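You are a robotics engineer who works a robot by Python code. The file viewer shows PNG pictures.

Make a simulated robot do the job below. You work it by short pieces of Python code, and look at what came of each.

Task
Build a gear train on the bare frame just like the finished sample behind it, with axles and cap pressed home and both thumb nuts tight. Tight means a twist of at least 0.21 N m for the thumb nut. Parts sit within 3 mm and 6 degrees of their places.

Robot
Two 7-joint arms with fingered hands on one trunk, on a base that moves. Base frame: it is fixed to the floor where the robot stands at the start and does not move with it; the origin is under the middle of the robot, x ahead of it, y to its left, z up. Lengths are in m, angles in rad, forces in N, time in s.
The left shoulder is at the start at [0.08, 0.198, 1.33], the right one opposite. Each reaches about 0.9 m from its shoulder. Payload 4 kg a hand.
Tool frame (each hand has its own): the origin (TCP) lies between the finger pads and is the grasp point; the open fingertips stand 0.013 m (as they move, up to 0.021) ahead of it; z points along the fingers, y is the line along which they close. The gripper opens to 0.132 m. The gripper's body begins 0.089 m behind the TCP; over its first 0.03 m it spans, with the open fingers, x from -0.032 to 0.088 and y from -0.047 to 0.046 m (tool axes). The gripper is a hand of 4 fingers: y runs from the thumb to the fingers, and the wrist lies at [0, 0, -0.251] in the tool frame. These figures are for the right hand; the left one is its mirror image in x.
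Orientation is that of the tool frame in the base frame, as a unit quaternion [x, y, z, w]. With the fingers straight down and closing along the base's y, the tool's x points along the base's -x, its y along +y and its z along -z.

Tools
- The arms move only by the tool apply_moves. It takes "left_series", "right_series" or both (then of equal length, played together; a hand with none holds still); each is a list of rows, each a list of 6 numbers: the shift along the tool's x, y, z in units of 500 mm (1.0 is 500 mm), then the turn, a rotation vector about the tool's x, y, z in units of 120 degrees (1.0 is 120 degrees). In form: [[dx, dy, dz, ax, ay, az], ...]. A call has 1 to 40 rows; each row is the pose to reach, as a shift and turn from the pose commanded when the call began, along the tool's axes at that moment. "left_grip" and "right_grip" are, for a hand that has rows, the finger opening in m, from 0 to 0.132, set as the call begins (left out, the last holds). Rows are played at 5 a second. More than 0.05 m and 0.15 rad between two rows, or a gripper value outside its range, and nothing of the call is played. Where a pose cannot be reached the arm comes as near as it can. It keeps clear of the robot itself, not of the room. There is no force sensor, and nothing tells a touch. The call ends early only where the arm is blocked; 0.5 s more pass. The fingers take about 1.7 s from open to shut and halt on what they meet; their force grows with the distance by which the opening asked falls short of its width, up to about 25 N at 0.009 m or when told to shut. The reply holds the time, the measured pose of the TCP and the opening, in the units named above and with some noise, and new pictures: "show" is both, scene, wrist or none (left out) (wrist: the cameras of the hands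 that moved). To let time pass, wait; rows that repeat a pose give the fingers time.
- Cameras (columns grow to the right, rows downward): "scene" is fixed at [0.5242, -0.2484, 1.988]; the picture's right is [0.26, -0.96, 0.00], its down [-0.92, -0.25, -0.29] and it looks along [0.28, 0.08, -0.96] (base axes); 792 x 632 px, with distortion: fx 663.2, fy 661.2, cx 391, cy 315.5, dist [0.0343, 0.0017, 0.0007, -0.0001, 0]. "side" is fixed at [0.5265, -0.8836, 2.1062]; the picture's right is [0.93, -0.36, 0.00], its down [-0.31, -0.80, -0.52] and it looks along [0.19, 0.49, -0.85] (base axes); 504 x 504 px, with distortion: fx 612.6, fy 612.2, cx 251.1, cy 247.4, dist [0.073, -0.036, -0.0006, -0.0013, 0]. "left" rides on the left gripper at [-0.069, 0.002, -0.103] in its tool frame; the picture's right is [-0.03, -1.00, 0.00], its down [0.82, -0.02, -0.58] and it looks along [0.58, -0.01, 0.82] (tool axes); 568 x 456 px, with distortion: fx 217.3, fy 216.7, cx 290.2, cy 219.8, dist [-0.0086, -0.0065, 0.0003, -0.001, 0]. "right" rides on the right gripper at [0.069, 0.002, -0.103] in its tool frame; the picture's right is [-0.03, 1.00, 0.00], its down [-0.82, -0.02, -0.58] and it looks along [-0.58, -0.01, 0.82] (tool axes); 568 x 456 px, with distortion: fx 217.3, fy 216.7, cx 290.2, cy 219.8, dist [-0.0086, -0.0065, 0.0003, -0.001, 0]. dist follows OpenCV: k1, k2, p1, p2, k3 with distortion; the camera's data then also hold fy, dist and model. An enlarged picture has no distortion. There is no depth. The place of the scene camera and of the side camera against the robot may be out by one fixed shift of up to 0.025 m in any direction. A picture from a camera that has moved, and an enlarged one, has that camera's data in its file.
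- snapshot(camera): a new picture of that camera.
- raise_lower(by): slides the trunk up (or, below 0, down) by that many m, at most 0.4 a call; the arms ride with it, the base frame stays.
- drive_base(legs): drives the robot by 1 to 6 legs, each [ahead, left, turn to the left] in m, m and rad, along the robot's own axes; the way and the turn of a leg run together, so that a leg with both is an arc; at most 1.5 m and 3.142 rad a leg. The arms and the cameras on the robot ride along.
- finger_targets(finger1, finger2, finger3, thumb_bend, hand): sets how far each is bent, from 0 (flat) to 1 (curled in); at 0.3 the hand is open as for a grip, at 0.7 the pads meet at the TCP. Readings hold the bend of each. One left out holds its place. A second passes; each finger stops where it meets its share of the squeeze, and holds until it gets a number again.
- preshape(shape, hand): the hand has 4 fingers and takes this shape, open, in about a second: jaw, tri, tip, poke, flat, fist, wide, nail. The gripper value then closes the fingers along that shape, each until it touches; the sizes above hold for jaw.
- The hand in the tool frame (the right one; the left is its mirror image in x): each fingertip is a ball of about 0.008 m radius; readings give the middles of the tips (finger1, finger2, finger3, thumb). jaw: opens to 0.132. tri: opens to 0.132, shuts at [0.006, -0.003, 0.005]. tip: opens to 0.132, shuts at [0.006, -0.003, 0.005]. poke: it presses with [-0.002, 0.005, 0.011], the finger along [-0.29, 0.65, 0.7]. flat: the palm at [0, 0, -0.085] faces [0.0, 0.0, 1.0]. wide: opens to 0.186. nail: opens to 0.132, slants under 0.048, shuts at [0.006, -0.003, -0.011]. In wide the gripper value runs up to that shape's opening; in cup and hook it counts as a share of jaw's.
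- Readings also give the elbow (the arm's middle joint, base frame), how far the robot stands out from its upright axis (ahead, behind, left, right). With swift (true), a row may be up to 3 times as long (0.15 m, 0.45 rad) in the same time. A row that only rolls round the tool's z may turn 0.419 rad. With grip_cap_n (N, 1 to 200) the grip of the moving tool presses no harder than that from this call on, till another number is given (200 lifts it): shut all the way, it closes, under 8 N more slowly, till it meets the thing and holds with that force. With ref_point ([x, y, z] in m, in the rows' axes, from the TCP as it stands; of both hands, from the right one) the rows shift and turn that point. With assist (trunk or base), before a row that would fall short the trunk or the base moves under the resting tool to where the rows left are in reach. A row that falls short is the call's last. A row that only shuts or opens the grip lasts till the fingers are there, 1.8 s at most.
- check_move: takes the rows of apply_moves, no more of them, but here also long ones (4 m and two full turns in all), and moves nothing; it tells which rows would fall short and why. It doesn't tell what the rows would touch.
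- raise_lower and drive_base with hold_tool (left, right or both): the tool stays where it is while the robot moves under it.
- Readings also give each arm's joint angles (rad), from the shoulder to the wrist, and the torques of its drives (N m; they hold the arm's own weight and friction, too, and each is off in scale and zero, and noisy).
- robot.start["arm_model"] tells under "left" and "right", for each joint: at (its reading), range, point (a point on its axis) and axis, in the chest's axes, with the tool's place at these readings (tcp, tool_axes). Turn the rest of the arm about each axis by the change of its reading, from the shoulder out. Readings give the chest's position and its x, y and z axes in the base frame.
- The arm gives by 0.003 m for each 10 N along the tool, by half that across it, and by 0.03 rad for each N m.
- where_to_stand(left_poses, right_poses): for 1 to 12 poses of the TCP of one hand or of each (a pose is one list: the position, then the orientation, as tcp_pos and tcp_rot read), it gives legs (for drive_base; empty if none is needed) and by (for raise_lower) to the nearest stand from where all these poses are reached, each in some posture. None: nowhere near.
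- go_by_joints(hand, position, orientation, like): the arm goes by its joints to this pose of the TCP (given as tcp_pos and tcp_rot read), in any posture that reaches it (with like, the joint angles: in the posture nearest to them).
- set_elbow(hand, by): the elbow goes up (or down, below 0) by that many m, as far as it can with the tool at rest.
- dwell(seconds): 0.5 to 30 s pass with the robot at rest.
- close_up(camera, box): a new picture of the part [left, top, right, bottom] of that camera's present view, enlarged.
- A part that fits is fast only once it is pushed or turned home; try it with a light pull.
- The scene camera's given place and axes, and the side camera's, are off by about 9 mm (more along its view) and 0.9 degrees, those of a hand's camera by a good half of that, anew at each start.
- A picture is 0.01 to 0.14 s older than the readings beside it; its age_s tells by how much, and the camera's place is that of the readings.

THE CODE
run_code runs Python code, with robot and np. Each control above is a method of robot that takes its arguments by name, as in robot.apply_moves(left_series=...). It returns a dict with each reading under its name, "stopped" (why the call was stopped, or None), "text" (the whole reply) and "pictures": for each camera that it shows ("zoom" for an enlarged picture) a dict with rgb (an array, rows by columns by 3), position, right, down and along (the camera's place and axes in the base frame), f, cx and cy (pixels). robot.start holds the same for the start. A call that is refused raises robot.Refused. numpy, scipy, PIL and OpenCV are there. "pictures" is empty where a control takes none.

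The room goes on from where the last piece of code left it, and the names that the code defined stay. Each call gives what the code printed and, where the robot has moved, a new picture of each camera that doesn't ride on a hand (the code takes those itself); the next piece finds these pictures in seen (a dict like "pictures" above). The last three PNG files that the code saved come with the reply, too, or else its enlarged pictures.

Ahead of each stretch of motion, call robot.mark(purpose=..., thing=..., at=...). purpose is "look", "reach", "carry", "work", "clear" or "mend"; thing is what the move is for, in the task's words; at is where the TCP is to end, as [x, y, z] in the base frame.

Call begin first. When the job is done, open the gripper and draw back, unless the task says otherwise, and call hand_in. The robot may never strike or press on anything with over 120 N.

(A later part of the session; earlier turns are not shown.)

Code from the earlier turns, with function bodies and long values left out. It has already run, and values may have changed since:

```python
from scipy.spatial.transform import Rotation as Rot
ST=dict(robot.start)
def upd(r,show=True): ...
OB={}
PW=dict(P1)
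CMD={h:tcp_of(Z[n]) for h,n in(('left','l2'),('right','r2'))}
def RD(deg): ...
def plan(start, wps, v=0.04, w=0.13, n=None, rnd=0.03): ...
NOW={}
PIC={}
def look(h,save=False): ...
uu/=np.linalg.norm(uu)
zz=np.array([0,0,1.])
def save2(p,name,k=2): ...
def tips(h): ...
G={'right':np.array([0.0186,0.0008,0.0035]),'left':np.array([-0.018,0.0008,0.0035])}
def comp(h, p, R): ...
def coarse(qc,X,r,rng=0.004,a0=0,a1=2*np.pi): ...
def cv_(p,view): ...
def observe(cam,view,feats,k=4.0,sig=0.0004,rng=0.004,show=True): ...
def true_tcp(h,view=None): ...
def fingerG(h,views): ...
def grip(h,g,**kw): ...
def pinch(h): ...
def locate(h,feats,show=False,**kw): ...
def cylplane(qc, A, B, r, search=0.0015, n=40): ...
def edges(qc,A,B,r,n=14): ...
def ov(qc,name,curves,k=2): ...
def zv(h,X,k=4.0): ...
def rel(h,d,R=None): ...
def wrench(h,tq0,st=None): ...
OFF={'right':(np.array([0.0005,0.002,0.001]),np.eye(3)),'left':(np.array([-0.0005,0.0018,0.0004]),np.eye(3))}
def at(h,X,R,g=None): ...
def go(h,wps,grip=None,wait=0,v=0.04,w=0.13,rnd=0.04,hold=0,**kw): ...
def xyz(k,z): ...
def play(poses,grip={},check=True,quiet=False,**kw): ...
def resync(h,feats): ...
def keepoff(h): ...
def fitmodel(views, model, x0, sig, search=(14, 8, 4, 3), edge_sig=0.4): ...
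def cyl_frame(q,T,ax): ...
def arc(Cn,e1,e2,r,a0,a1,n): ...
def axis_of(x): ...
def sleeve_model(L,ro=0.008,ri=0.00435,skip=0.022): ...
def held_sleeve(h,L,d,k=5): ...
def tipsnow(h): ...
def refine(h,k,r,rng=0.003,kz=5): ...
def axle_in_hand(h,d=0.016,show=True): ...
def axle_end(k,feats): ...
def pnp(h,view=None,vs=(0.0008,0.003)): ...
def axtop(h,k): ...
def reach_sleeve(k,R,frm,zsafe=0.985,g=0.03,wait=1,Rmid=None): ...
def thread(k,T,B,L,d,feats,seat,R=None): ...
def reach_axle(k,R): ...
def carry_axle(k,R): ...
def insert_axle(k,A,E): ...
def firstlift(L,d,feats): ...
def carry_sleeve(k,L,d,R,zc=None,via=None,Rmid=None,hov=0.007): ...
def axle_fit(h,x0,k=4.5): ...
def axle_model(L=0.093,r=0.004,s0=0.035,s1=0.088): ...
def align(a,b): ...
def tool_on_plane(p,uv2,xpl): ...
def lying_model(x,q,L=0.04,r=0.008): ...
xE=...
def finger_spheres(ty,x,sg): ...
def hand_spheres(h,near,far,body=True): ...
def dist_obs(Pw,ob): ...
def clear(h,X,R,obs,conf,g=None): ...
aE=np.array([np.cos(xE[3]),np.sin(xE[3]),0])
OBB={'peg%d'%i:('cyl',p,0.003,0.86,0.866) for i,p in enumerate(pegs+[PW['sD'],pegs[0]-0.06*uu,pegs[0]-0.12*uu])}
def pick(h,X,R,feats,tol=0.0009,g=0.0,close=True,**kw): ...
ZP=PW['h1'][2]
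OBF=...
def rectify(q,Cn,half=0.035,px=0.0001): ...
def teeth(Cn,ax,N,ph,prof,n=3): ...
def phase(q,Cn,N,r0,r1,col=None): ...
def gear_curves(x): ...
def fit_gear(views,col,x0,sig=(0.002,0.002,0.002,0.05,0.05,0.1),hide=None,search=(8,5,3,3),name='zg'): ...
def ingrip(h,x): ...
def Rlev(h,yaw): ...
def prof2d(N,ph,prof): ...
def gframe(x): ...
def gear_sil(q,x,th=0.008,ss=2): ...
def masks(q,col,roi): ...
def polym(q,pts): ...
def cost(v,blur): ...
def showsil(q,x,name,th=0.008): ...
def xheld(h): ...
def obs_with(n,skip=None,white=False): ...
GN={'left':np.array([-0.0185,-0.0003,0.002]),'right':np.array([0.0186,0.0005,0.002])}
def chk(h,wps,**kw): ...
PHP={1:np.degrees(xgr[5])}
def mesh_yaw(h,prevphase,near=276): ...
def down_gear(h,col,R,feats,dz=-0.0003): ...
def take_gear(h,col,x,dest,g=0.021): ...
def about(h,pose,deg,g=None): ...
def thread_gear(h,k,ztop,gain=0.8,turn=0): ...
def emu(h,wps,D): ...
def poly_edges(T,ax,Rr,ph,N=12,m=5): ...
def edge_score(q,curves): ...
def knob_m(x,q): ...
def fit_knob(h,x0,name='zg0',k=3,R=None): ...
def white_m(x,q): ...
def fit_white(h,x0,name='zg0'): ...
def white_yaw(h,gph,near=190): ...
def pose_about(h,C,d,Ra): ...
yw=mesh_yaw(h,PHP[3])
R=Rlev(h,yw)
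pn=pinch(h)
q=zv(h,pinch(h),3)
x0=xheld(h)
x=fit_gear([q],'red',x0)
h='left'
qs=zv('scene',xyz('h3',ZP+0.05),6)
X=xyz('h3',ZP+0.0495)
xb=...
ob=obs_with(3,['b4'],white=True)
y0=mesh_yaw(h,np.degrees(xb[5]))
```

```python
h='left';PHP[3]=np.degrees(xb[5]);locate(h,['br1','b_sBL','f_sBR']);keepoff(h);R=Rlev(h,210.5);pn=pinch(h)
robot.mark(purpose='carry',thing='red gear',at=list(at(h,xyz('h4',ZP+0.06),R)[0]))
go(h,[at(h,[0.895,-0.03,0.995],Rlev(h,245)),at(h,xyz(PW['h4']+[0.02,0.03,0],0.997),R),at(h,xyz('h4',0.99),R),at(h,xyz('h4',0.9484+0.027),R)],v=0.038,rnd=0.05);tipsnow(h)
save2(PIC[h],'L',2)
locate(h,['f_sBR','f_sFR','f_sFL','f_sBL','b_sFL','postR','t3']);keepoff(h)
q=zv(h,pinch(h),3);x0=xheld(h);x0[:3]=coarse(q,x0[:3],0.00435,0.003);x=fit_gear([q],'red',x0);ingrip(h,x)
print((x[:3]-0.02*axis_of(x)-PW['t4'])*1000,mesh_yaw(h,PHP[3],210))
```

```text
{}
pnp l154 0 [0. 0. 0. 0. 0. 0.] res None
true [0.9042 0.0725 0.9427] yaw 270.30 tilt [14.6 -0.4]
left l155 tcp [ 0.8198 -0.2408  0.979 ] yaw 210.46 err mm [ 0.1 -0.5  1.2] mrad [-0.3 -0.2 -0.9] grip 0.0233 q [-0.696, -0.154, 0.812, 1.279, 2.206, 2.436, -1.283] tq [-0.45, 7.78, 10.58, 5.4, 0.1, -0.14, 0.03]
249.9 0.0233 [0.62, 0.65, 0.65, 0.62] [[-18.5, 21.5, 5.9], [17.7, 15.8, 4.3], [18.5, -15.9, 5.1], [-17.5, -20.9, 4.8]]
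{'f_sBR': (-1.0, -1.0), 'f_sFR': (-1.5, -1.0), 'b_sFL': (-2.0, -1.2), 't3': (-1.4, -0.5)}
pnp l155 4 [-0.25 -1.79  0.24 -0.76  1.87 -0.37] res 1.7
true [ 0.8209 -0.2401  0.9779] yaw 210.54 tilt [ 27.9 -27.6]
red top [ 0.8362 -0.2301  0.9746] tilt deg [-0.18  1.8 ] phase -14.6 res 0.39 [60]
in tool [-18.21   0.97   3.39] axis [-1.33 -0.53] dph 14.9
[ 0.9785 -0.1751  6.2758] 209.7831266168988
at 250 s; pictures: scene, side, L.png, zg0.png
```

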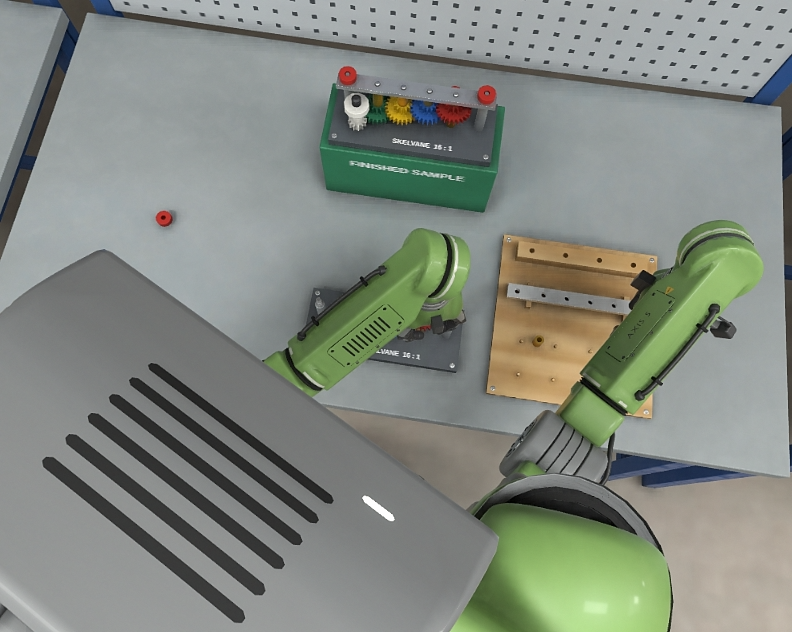

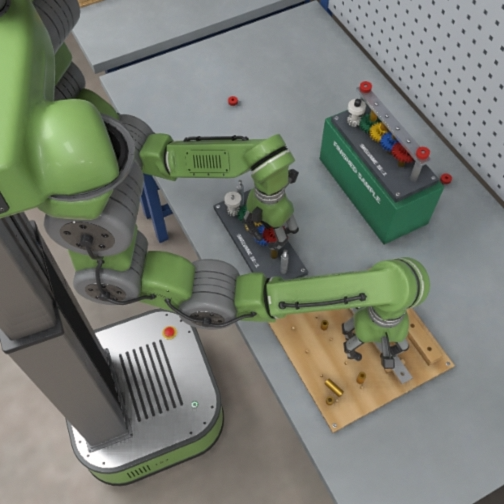

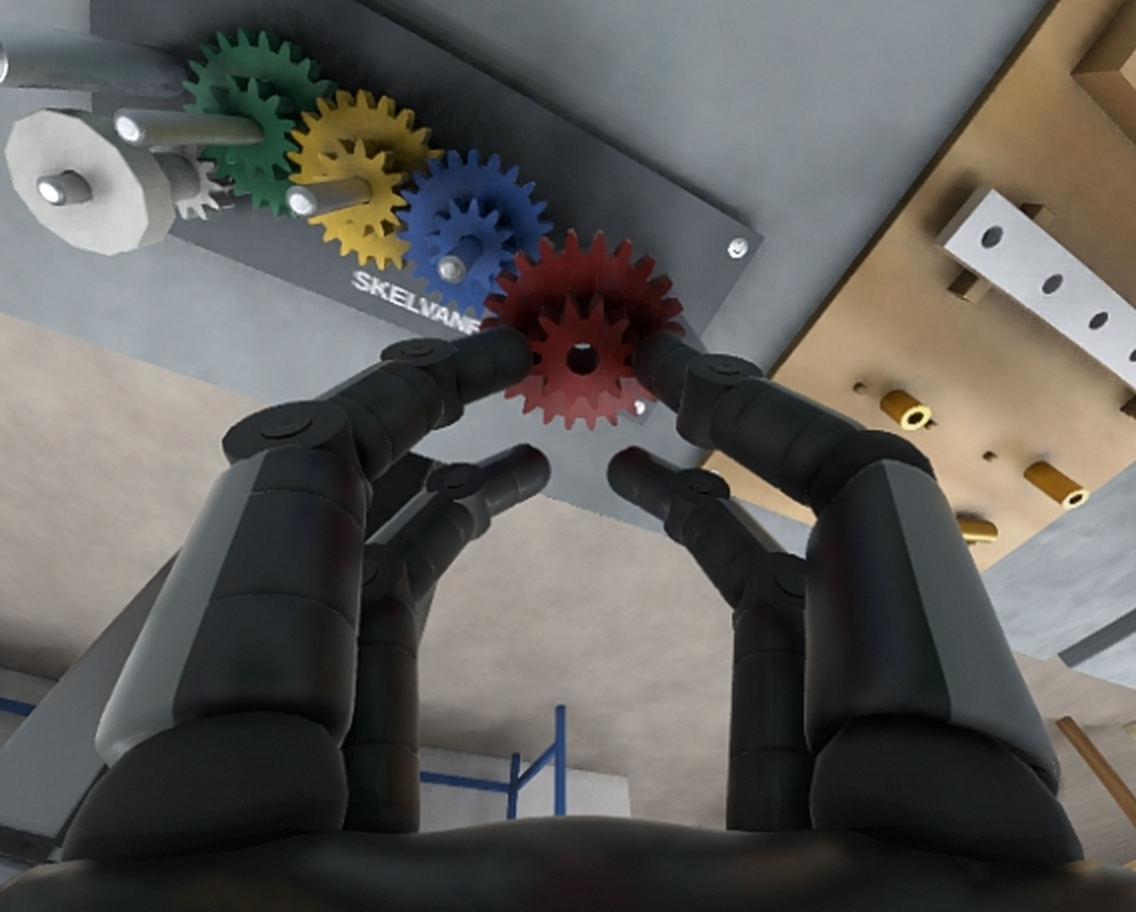

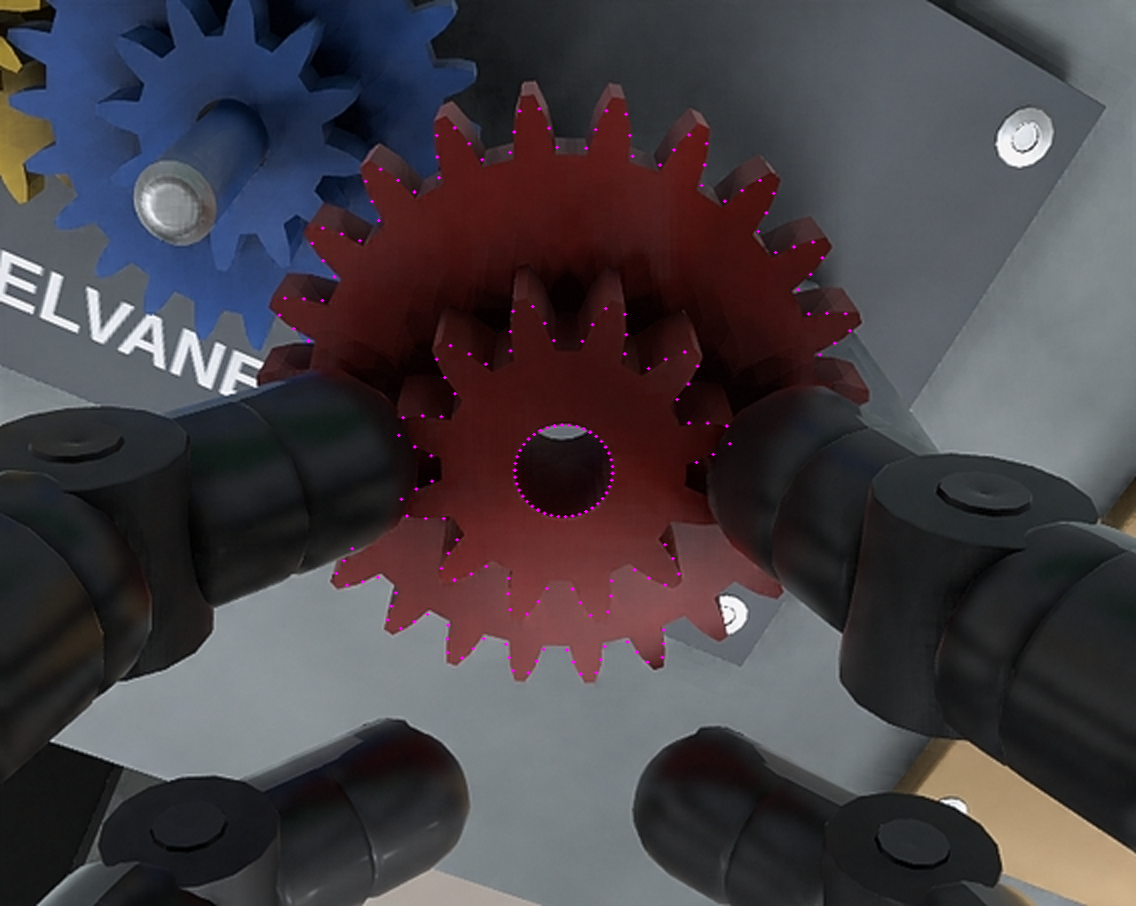

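```python
h='left'
for k in('f_sFR','b_sFL'):OB.pop((k,h,PIC[h]['name']),None)
locate(h,['f_sBR','br1','br2','br3','sB','sG','t3','t2']);keepoff(h)
x0=xheld(h);ax=axis_of(x0);B=x0[:3]-0.02*ax;print((B-PW['t4'])*1000,np.degrees(x0[3:5]))
e=(PW['t4']-B)*[0.85,0.85,0];g=B[2]-PW['t4'][2];Ra=Rot.from_euler('z',-0.3,degrees=True).as_matrix()@align(ax,zz);dE=x0[2]-(ZP+0.073)
play({h:[pose_about(h,B,e-dz*zz,Ra) for dz in(g-0.004,g-0.001,g+0.003,g+0.009,g+0.017,g+0.024,dE)]});tipsnow(h)
locate(h,['f_sBR','br1','br2','br3','sB','sG','t3','t2']);keepoff(h)
q=zv(h,pinch(h),3);x=fit_gear([q],'red',xheld(h),hide=lambda i:i<6);ingrip(h,x);print((x[:3]-PW['h4'])*1000,mesh_yaw(h,PHP[3],210))
q=zv(h,xyz('h3',ZP+0.05)+0.015*uu,4);save2(q,'zh0')
```

```text
{'f_sBR': (-1.0, -1.0), 'br1': (-0.7, -1.5), 'br2': (-0.7, -1.8), 'br3': (-0.7, -2.1), 'sB': (-1.2, -1.9), 'sG': (-1.2, -3.0), 't3': (-1.4, -0.5), 't2': (-1.6, 0.1)}
pnp l155 8 [-0.13 -1.65  0.57  0.94  1.18  0.48] res 3.0
true [ 0.8208 -0.2402  0.9776] yaw 210.48 tilt [ 29.3 -26.6]
[ 0.9346 -0.2836  6.0016] [-0.2602  1.7419]
left l156 tcp [ 0.8197 -0.2411  0.9464] yaw 210.02 err mm [ 0.7 -0.5  1.8] mrad [ 1.5 -2.4 -2.9] grip 0.0233 q [-0.71, -0.113, 0.712, 1.257, 2.264, 2.325, -1.206] tq [-0.47, 8.54, 10.42, 5.19, -0.15, -0.25, 0.02]
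251.5 0.0233 [0.63, 0.67, 0.67, 0.62] [[-17.8, 19.6, 6.2], [18.3, 14.0, 3.7], [18.7, -14.4, 4.1], [-17.5, -20.9, 4.8]]
{'f_sBR': (-0.3, -1.8), 'br1': (0.4, -2.7), 'sB': (-0.4, -3.2), 't2': (-1.7, 0.1)}
pnp l156 4 [-0.72 -2.19  1.04 -1.64  0.58  1.41] res 1.1
true [ 0.8203 -0.2401  0.9444] yaw 209.97 tilt [24.8  3.9]
red top [ 0.8359 -0.2304  0.942 ] tilt deg [0.82 0.37] phase 14.8 res 0.43 [50]
in tool [-18.26   0.57   2.86] axis [-2.24 -0.6 ] dph 14.8
[ 0.6407  0.1597 73.7226] 209.7945005958685
at 252 s; pictures: scene, side, zg0.png, zh0.png
```

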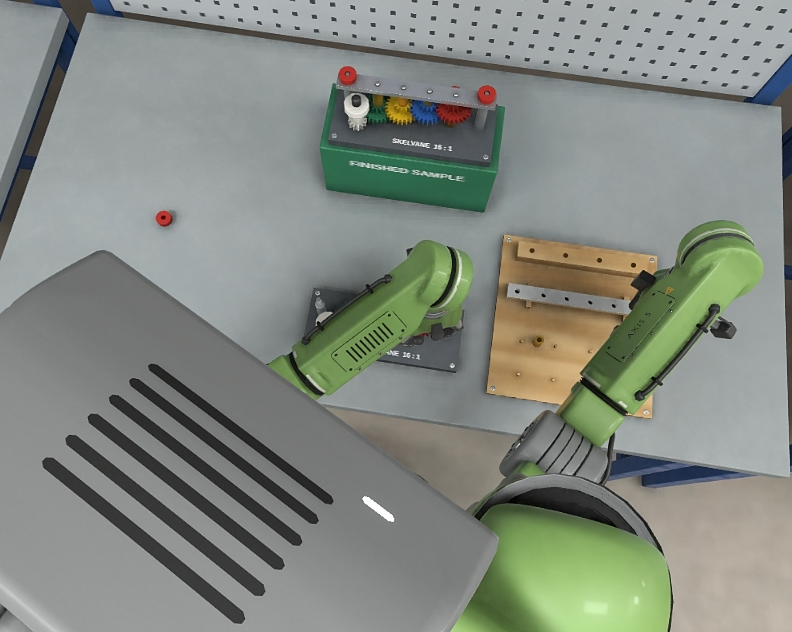

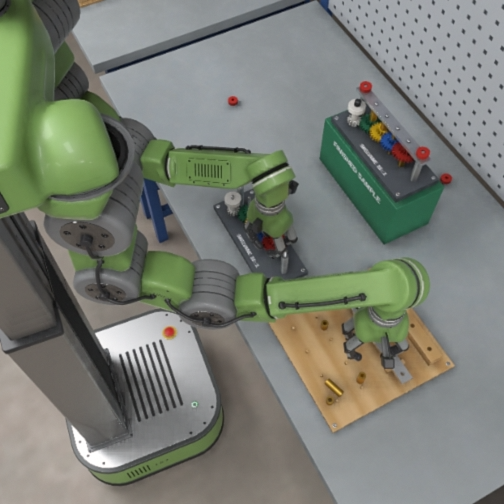

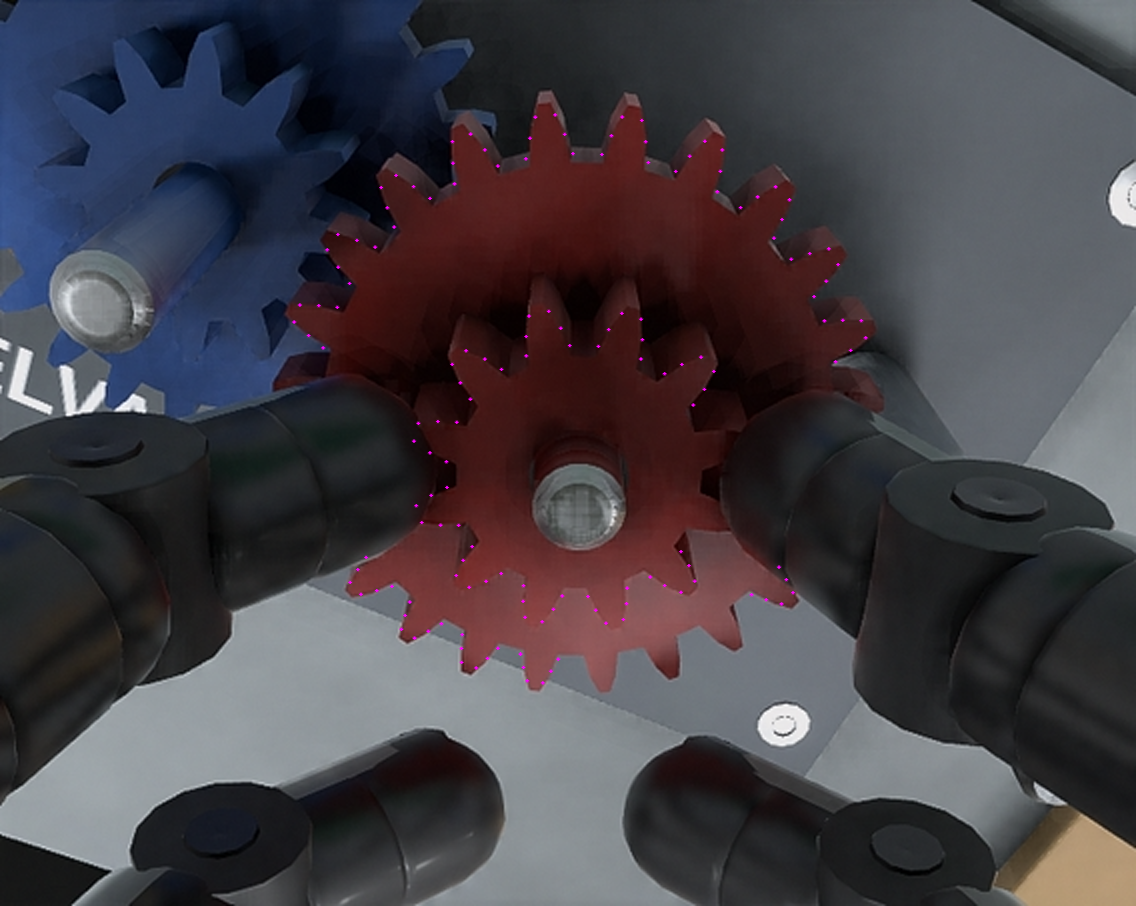

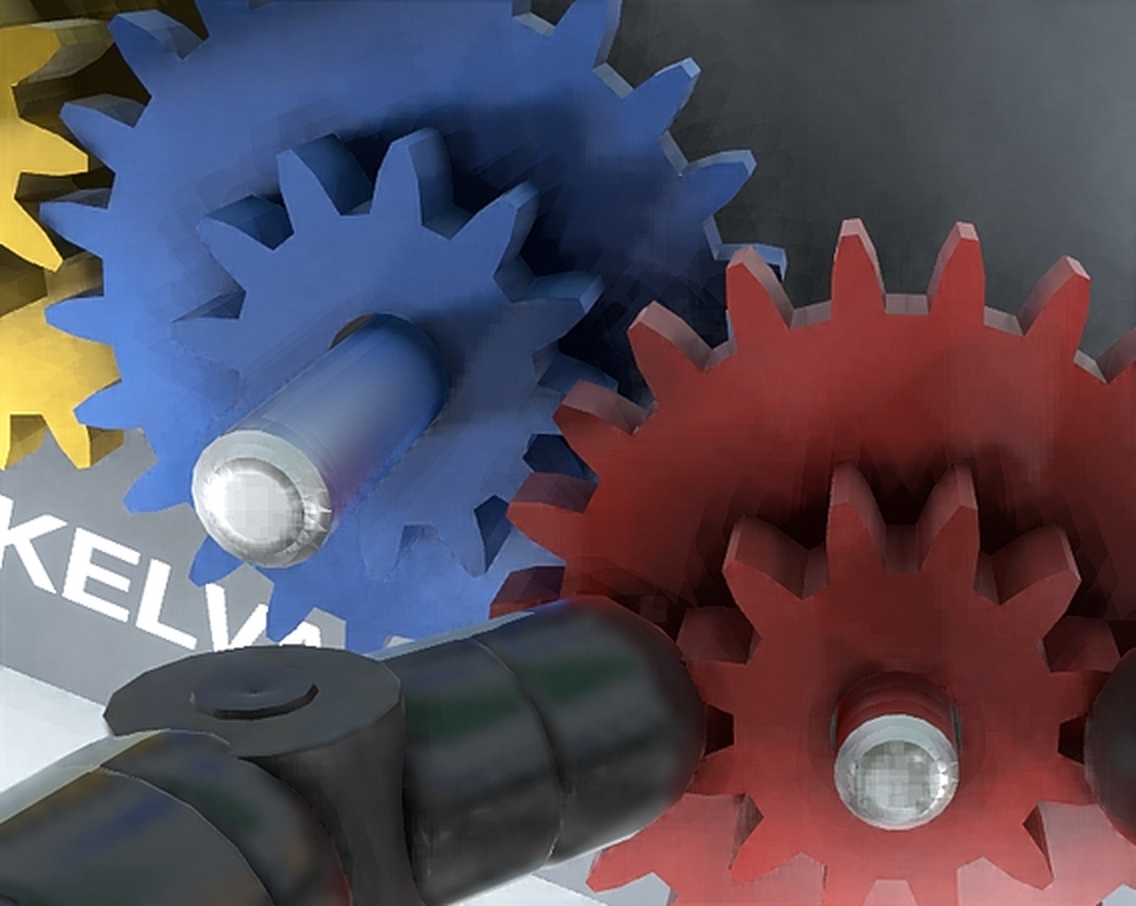

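```python
h='left';dz=pinch(h)[2]-(ZP+0.0612);e=np.array([-0.0004,-0.0001,0])
play({h:[rel(h,e-0.003*zz),rel(h,e-0.006*zz),rel(h,e-0.009*zz),rel(h,e-dz*zz)]});tipsnow(h)
locate(h,['f_sBR','br1','br2','br3','sB','sG','t3','t2']);keepoff(h)
q=zv(h,pinch(h),3);x=fit_gear([q],'red',xheld(h),hide=lambda i:i<6);ingrip(h,x);print((x[:3]-PW['h4'])*1000)
resync('right',['br1','br2','br3','br4','br6','sG','sH','b_sFR','b_sBR'])
```

```text
left l157 tcp [ 0.8189 -0.2408  0.9325] yaw 209.94 err mm [ 0.3 -0.1  0.4] mrad [ 0.8 -3.5 -4.3] grip 0.0237 q [-0.712, -0.103, 0.674, 1.255, 2.297, 2.274, -1.168] tq [-1.16, 8.54, 10.14, 5.17, 0.19, -0.11, 0.03]
252.6 0.0237 [0.63, 0.67, 0.67, 0.62] [[-17.6, 19.6, 5.5], [18.1, 14.9, 3.7], [18.3, -15.3, 4.1], [-17.5, -20.9, 4.8]]
{'f_sBR': (-0.3, -0.4), 'br1': (-0.2, -0.9), 'sB': (-0.6, -0.8), 't3': (-0.8, 0.2), 't2': (-0.8, 0.3)}
pnp l157 5 [ 0.48 -0.9   0.08 -2.35 -0.9  -1.43] res 2.7
true [ 0.8195 -0.2409  0.9321] yaw 209.98 tilt [23.8  5.3]
red top [ 0.8354 -0.2313  0.9299] tilt deg [-0.08 -0.76] phase 14.9 res 0.42 [46]
in tool [-18.54   0.39   2.55] axis [-0.88 -1.03] dph 14.9
[ 0.1335 -0.713  61.6638]
{'br1': (0.2, -0.5), 'br3': (0.1, -0.5), 'br4': (0.0, -0.5), 'br6': (-0.1, -0.3), 'sG': (-0.2, -0.4), 'sH': (-0.1, -0.4), 'b_sFR': (-0.1, -0.4), 'b_sBR': (-0.7, -0.6)}
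pnp r158 8 [ 0.68  0.41  0.19  0.25 -1.82 -1.81] res 1.9
true [ 0.8961 -0.555   1.0003] yaw 250.36 tilt [-3.9  2.5]
at 253 s; pictures: scene, side, zg0.png
```

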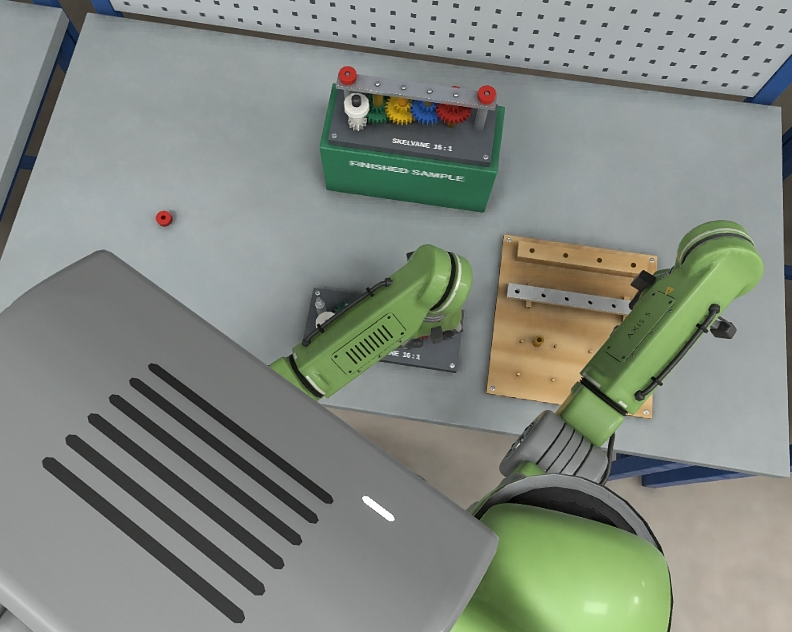

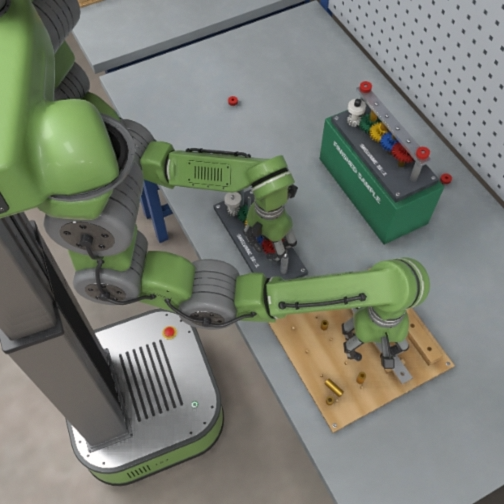

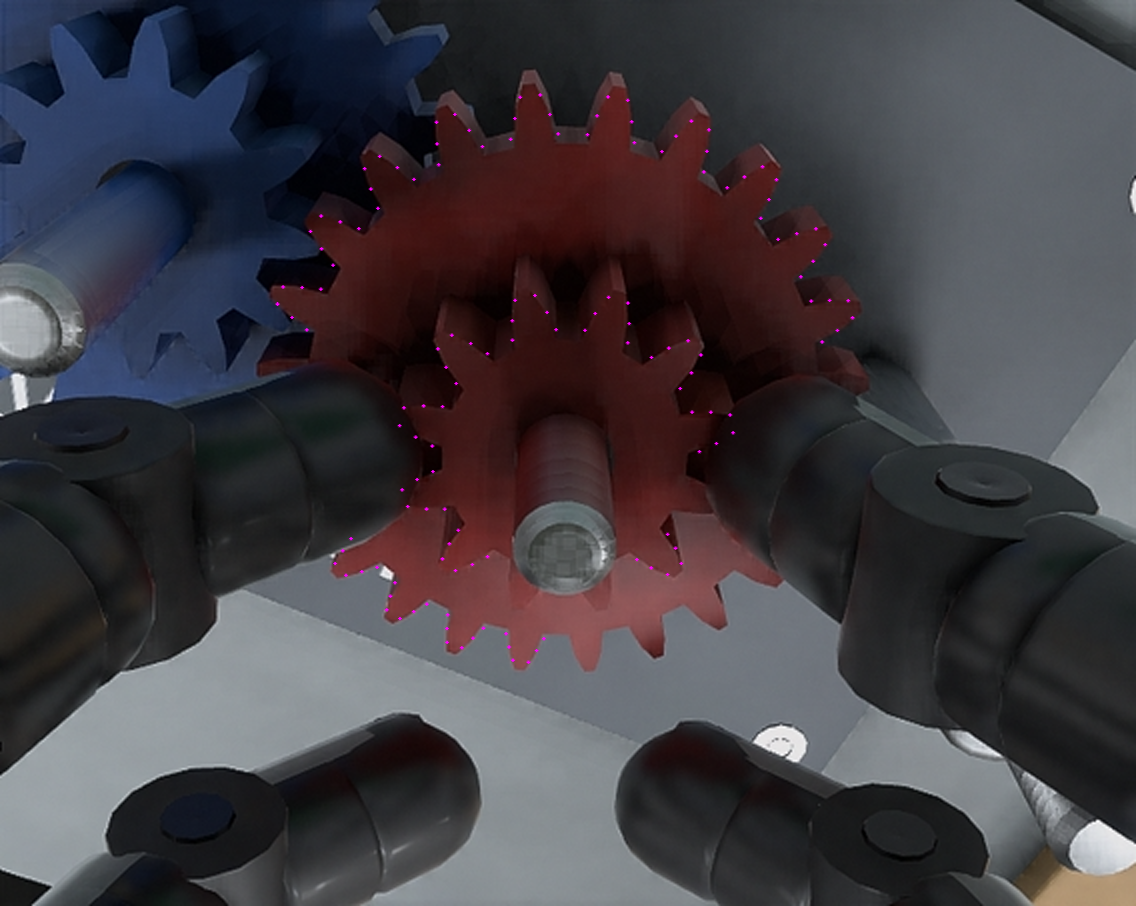

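```python
print({k:(v[0],np.round(v[1],4).tolist(),v[2:]) for k,v in OBB.items()}); print(xE,aE)
q=zv('right',np.array([0.8306,-0.5675,0.8675]),3.5);ov(q,'a',lying_model(xE,q));print(ST['right_joint angles'],ST['chest position'])
```

```text
{'peg0': ('cyl', [0.8785, -0.5263, 0.8644], (0.003, 0.86, 0.866)), 'peg1': ('cyl', [0.8853, -0.5861, 0.8645], (0.003, 0.86, 0.866)), 'peg2': ('cyl', [0.819, -0.5331, 0.8637], (0.003, 0.86, 0.866)), 'peg3': ('cyl', [0.8258, -0.5929, 0.864], (0.003, 0.86, 0.866)), 'peg4': ('cyl', [0.8121, -0.4734, 0.9], (0.003, 0.86, 0.866)), 'peg5': ('cyl', [0.8719, -0.4666, 0.8644], (0.003, 0.86, 0.866)), 'peg6': ('cyl', [0.8654, -0.407, 0.8644], (0.003, 0.86, 0.866)), 'sB': ('cyl', [0.8704, -0.4342, 0.88], (0.008, 0.86, np.float64(0.8799545585434303))), 'sG': ('cyl', [0.8896, -0.571, 0.8899], (0.008, 0.86, np.float64(0.8899312288632757))), 'sH': ('cyl', [0.8113, -0.5882, 0.87], (0.008, 0.86, np.float64(0.8700000701854039))), 'E': ('cap', [0.8237, -0.552, 0.8675], (array([ 0.8374, -0.5831,  0.8675]), 0.0085)), 'bridge': ('box', [0.9596, -0.4871, 0.8699], (array([0.123, 0.013, 0.01 ]),))}
[ 0.8306 -0.5675  0.8675 -1.156   0.0001] [ 0.403  -0.9152  0.    ]
[0.443, -0.072, 0.906, 1.103, 2.14, 2.522, -1.098] [0.424, -0.1737, 1.4317]
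at 253 s; pictures: a.png
```

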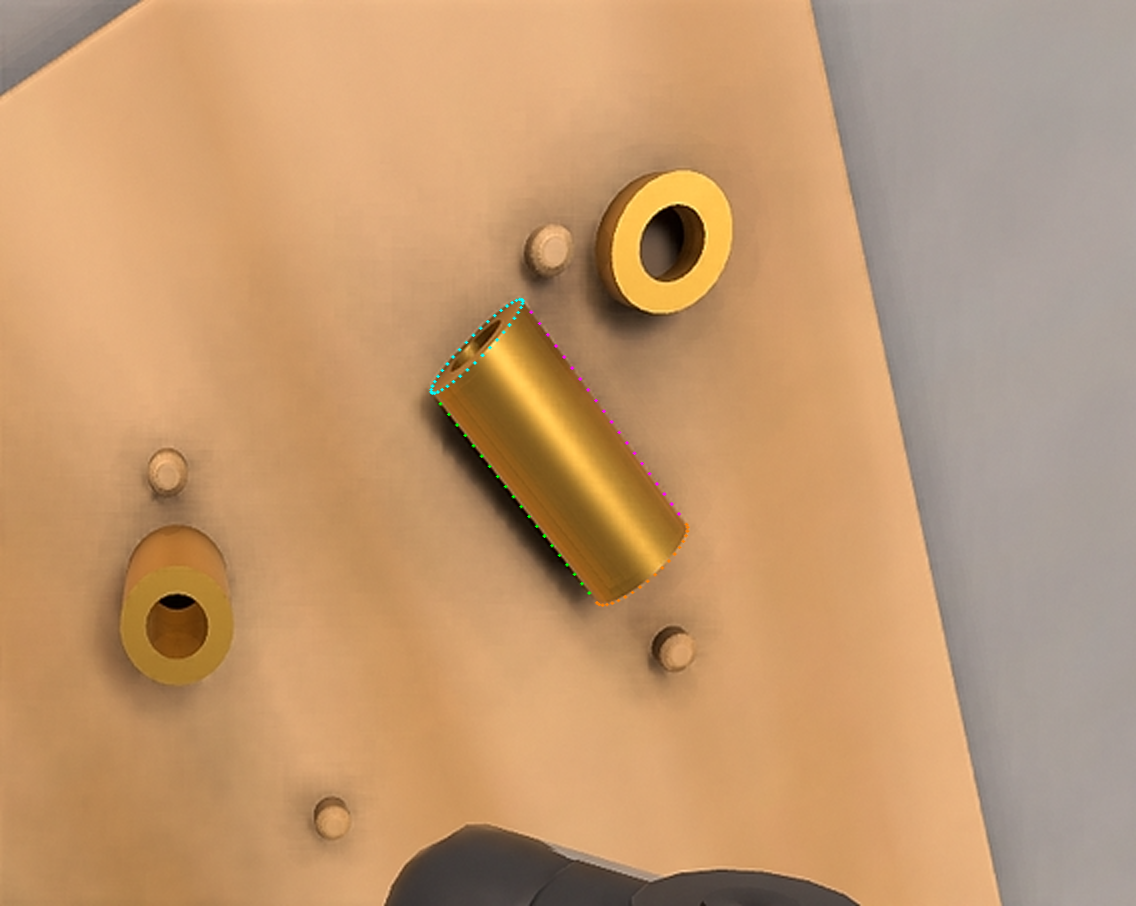

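```python
def Rt_(yaw,th):return RD(yaw)@Rot.from_euler('y',-th,degrees=True).as_matrix()
GF=np.array([-0.0174,0.0005,0.0022]);GNr=np.array([0.0186,0.0005,0.0022])
ob=obs_with(4,['b1'],white=True);ob['whs']=('cyl',PW['pin'],0.008,ZP,ZP+0.05)
for th in(20,30,40):
    print(th,' '.join(f'{yaw}:{c[0]}{c[1]}' for yaw in range(200,380,10) for c in[min(clear('right',xyz('h1',ZP+0.062+z),Rt_(yaw,th),ob,[(11,15),(21,21)],g=GF) for z in(0,0.01,0.02,0.04))]))
obb={k:v for k,v in OBB.items() if k not in('E','peg4')};obb['board']=('box',np.array([0.925,-0.491,0.85]),np.array([0.3,0.3,0.01]));obb.update({k:OBF[k] for k in('postR','studR')})
XE=xE[:3]-0.011*aE
for th in(-50,-60,-70):
    print(th,clear('right',xyz(XE,0.8695),Rt_(293.8,th),obb,[(11,15),(22,22)],g=GF),clear('right',xyz(XE,0.8695),Rt_(293.8,th),{k:v for k,v in obb.items() if k!='board'},[(11,15),(22,22)],g=GF))
h='right'
for th in(-50,-60,-70):
    Rp=Rt_(293.8,th);Rq=Rt_(345,90+th)
    print(th,chk(h,[at(h,xyz(XE,0.93),Rp,GF),at(h,xyz(XE,0.8695),Rp,GF),at(h,xyz(XE,0.97),Rp,GF),at(h,[0.88,-0.38,1.02],Rt_(310,0),GF),at(h,[0.87,-0.2,1.02],Rq,GF),at(h,xyz('h1',1.0),Rq,GF),at(h,xyz('h1',0.93),Rq,GF)],v=0.07,w=0.22))
```

```text
20 200:-10.8white 210:-6.0a2 220:-7.4white 230:-8.2white 240:-9.9a2 250:-11.2a2 260:-7.4a2 270:-2.8a2 280:-1.3a2 290:-6.1a2 300:-11.0a2 310:-11.4a2 320:-5.3a2 330:0.2a2 340:-4.6a2 350:-7.9a2 360:-6.6a2 370:-3.8a2
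30 200:-11.7white 210:-8.4a2 220:-7.4white 230:-8.2white 240:-11.0a2 250:-11.1a2 260:-5.6a2 270:-4.2p2 280:-4.2p2 290:-4.2a2 300:-9.7a2 310:-10.7a2 320:-6.7a2 330:-4.2p2 340:-7.3a2 350:-8.2a2 360:-6.0a2 370:-1.5a2
40 200:-13.5white 210:-9.7a2 220:-9.4p2 230:-9.4p2 240:-10.3a2 250:-9.5a2 260:-9.4p2 270:-9.0p2 280:-7.9p2 290:-9.4p2 300:-9.4p2 310:-9.9a2 320:-9.4p2 330:-9.4p2 340:-9.4a2 350:-8.3a2 360:-4.7a2 370:0.7white
-50 (np.float64(1.4), 'board') (np.float64(6.3), 'sH')
-60 (np.float64(1.4), 'board') (np.float64(6.3), 'sH')
-70 (np.float64(1.4), 'board') (np.float64(6.3), 'sH')
-50 (21, 'right hand would fall short: row 17, 18, 19, 20, 21 (row 17: the arm would meet the other arm; short by 0.01 m and 0.052 rad; no clear posture reaches the last pose from here; it does with the base 0.071 m ahead and -0.071 to the left and the trunk moved by -0.15; with assist the robot looks for a place from which the rows are in reach)')
-60 (22, 'right hand would fall short: row 18, 19, 20, 21, 22 (row 18: the arm would meet the other arm; short by 0.024 m and 0.105 rad; the last pose is in reach with the trunk moved by -0.15 m; with assist the robot looks for a place from which the rows are in reach)')
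-70 (23, 'right hand would fall short: row 20, 21, 22, 23 (row 20: the arm would meet the other arm; short by 0.06 m and 0.105 rad; the last pose is in reach with the trunk moved by -0.15 m; with assist the robot looks for a place from which the rows are in reach)')
at 253 s; pictures: scene, side
```

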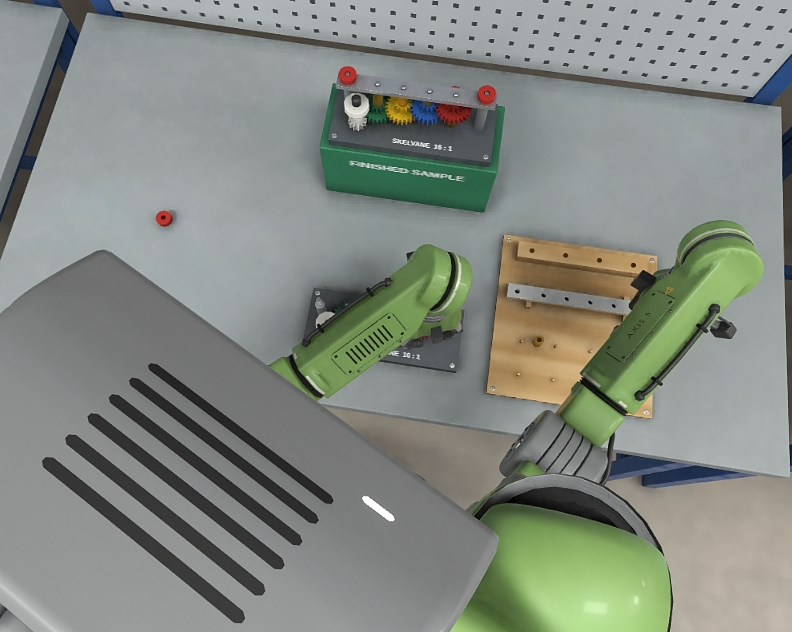

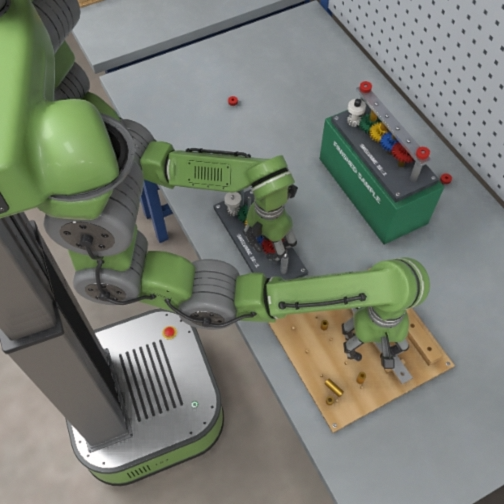

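```python
def lowest(h,k,R,ob,conf,g,z0,need=2.5):
    for z in np.arange(0.11,z0-0.0001,-0.002):
        if clear(h,xyz(k,ZP+z),R,ob,conf,g=g)[0]<need:return round((z+0.002)*1000)
    return round(z*1000)
for th in(20,30):
    print(th,' '.join(f'{yaw}:{lowest("right","h1",Rt_(yaw,th),ob,[(10,15),(20,20)],GF,0.062)}' for yaw in list(range(195,250,5))+list(range(315,400,5))))
ob2=obs_with(4,white=True)
for i in(2,3,4):
    print('axle',i,' '.join(f'{yaw}:{lowest("right","h%d"%i,RD(yaw),ob2,[(15,8),(20,20)],GNr,0.066 if i<4 else 0.07,2)}' for yaw in list(range(195,245,5))+list(range(320,370,5))))
```

```text
20 195:86 200:86 205:86 210:84 215:80 220:78 225:96 230:102 235:104 240:104 245:104 315:104 320:102 325:100 330:88 335:72 340:74 345:74 350:76 355:76 360:76 365:78 370:80 375:82 380:82 385:82 390:82 395:80
30 195:92 200:92 205:92 210:90 215:88 220:82 225:104 230:108 235:110 240:110 245:110 315:110 320:108 325:106 330:100 335:76 340:76 345:78 350:78 355:78 360:78 365:76 370:80 375:82 380:84 385:86 390:86 395:84
axle 2 195:72 200:72 205:70 210:66 215:68 220:70 225:80 230:86 235:90 240:92 320:88 325:84 330:76 335:70 340:66 345:68 350:70 355:72 360:74 365:74
axle 3 195:72 200:72 205:70 210:68 215:68 220:70 225:80 230:86 235:90 240:92 320:88 325:84 330:76 335:70 340:66 345:68 350:70 355:72 360:74 365:74
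axle 4 195:78 200:76 205:72 210:72 215:72 220:72 225:80 230:86 235:90 240:92 320:88 325:84 330:76 335:72 340:72 345:72 350:74 355:78 360:78 365:78
at 253 s; pictures: none, as the robot has not moved
```

```python
h='left';pn=pinch(h)
robot.mark(purpose='clear',thing='red gear',at=[0.90,0.07,1.0])
grip(h,0.036);G[h]=GN[h].copy();keepoff(h)
G['right']=GF.copy();keepoff('right');TH=-65;Rp=Rt_(293.8,TH)
pl=plan(CMD[h],[rel(h,0.055*zz),at(h,[0.87,-0.12,1.0],RD(230)),at(h,[0.90,0.09,1.0],RD(252))],rnd=0.04)
pr=plan(CMD['right'],[at('right',xyz(XE,0.96),Rt_(285,TH*0.8)),at('right',xyz(XE,0.8695+0.025),Rp)],n=max(len(pl),16),rnd=0.04)
robot.mark(purpose='reach',thing='spacer sleeve',at=list(at('right',xyz(XE,0.8695),Rp)[0]))
play({'left':pl,'right':pr},{'left':0.036,'right':0.030})
save2(PIC['right'],'R',2);save2(PIC['left'],'L',2)
```

```text
left l159 tcp [ 0.8189 -0.241   0.9328] yaw 209.94 err mm [ 0.3 -0.3  0.7] mrad [-0.  -4.2 -4.4] grip 0.0356 q [-0.712, -0.103, 0.674, 1.257, 2.297, 2.274, -1.168] tq [-0.73, 8.28, 10.22, 5.08, -0.01, -0.06, 0.04]
left l160 tcp [0.8958 0.0753 1.0026] yaw 252.00 err mm [1.  2.3 1.8] mrad [-1.4 -0.1  0. ] grip 0.0355 q [0.122, -0.234, 0.984, 1.218, 2.094, 2.581, -1.489] tq [-1.12, 7.91, 10.88, 5.27, -0.04, -0.03, 0.03]
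right r161 tcp [ 0.8274 -0.5643  0.9126] yaw 293.72 err mm [-1.3 -2.1  1.4] mrad [ 2.   0.3 -0.3] grip 0.0288 q [-0.061, -0.525, 0.463, 1.426, 1.571, 1.381, -0.344] tq [-0.75, 1.94, 7.16, 6.53, -0.96, -0.29, -0.01]
at 258 s; pictures: scene, side, R.png, L.png
```

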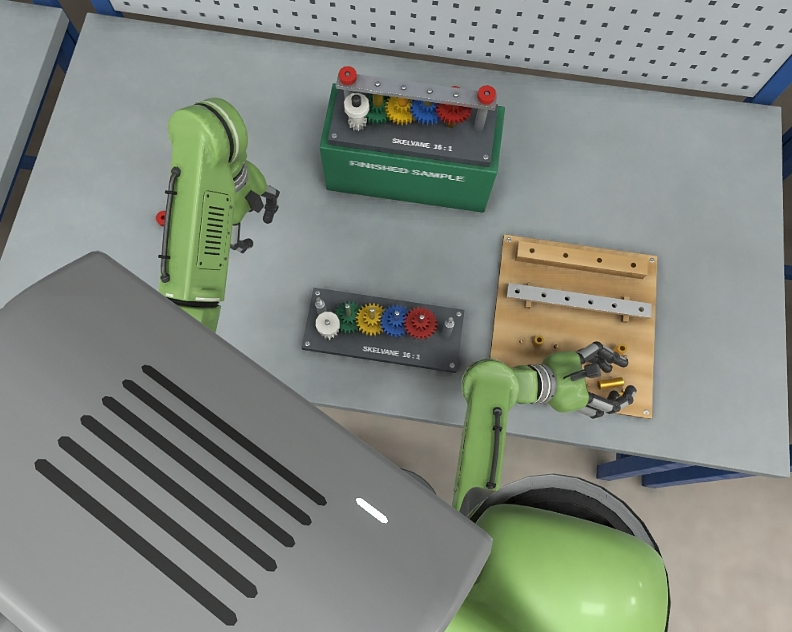

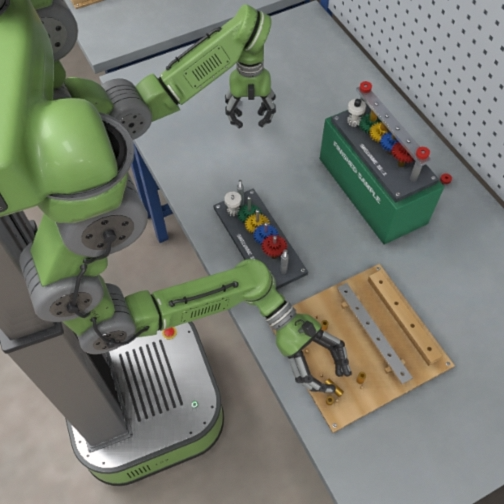

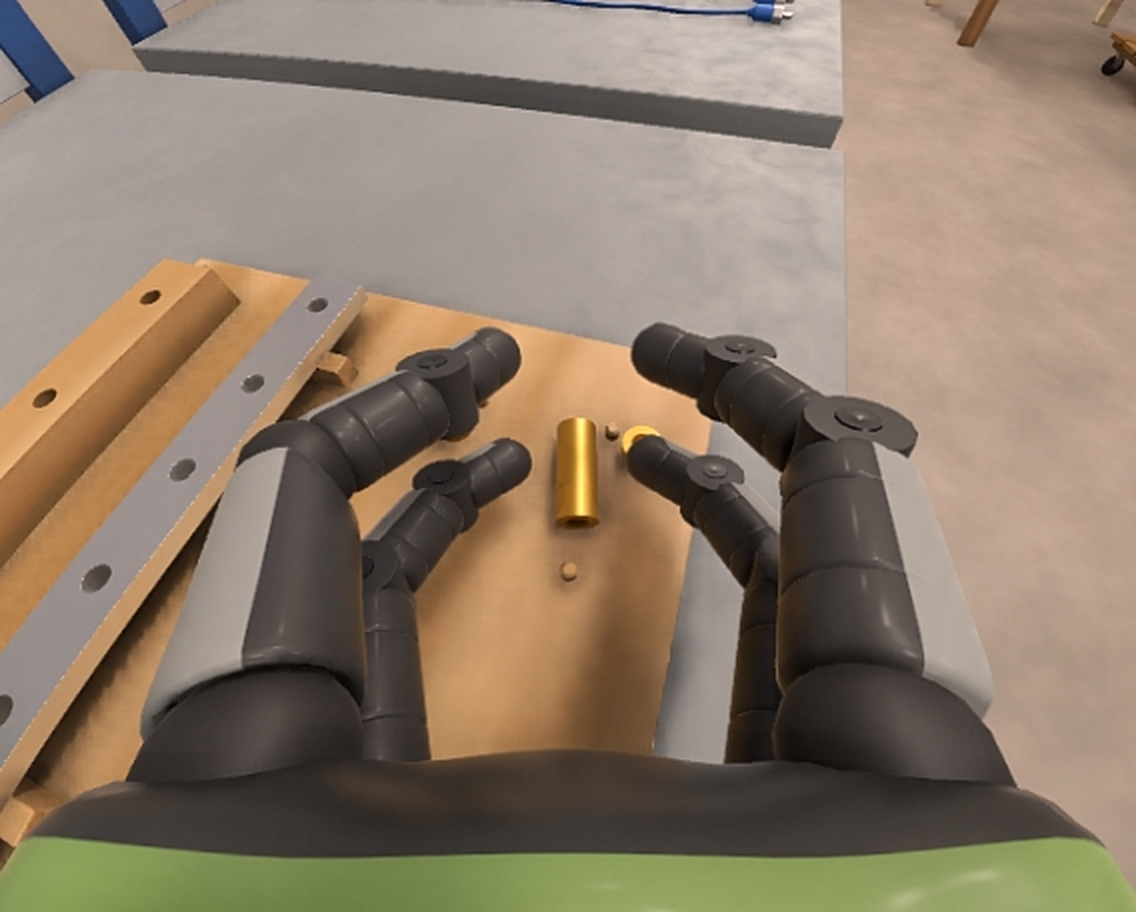

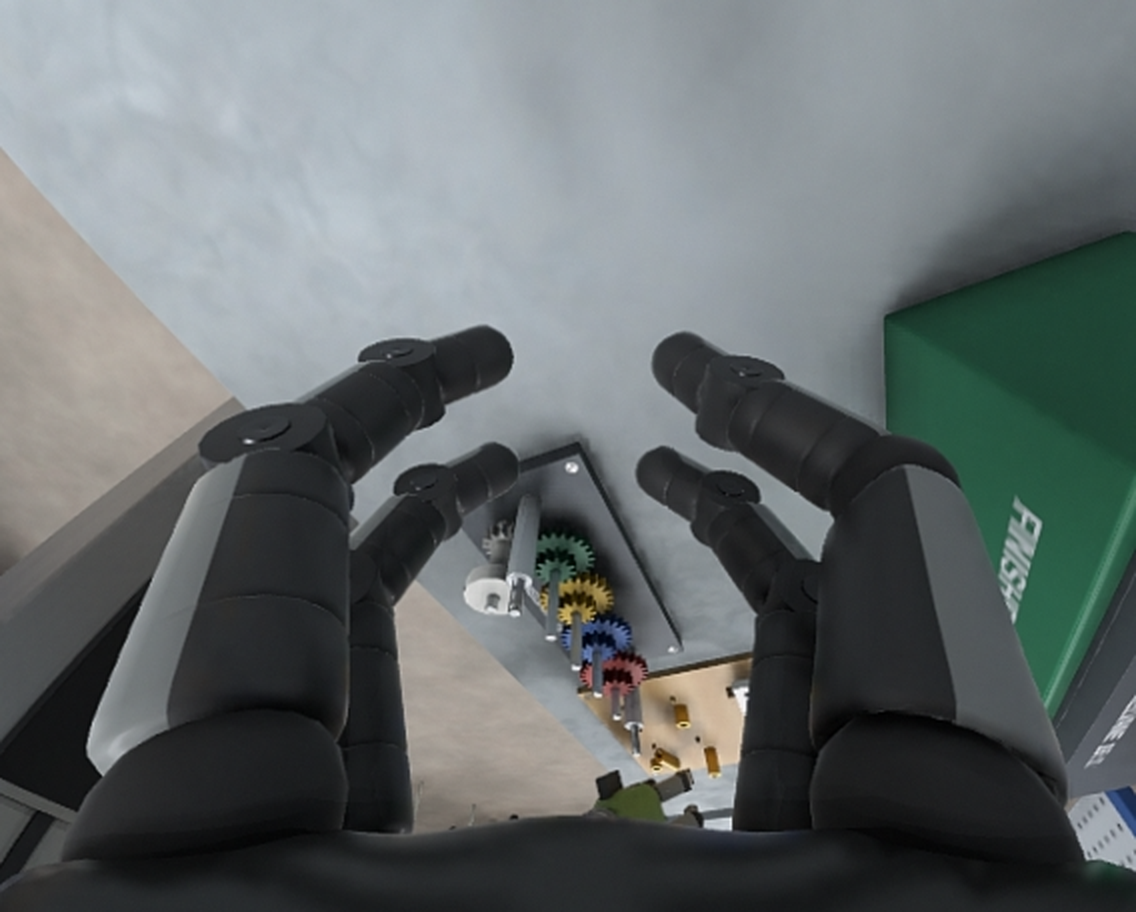

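```python
h='right';locate(h,['br3','br4','br5','br6']);keepoff(h)
q=zv(h,xE[:3],4);xE2,e=fitmodel([q],lying_model,xE,np.array([0.002,0.002,0.0003,0.05,0.002]),search=(14,8,4,3));ov(q,'a',lying_model(xE2,q));print(xE2,np.degrees(xE2[3])%360,e,(xE2-xE)[:3]*1000)
aE2=np.array([np.cos(xE2[3]),np.sin(xE2[3]),0]);XE=xE2[:3]-0.0105*aE2;Rp=Rt_(np.degrees(xE2[3]),TH);Rq=Rt_(345,90+TH)
print(chk(h,[at(h,xyz(XE,0.8695),Rp),at(h,xyz(XE,0.97),Rp),at(h,[0.87,-0.38,1.02],Rt_(310,-10)),at(h,[0.85,-0.2,1.02],Rq),at(h,xyz('h1',1.0),Rq),at(h,xyz('h1',0.942),Rq)],v=0.05,w=0.16))
```

```text
{'br3': (-0.2, -0.3), 'br4': (-0.3, -0.3), 'br5': (-0.4, -0.4), 'br6': (-0.5, -0.4)}
pnp r161 4 [-0.44  0.14  0.18  0.73 -0.76 -1.18] res 0.5
true [ 0.828  -0.5641  0.9125] yaw 293.79 tilt [ 366.7 -828.3]
[ 0.8305 -0.5676  0.8673 -1.1535  0.    ] 293.91083077186187 0.21499367831069738 [-0.0529 -0.0486 -0.1825]
(20, 'every row is in reach')
at 258 s; pictures: scene, side, a.png
```

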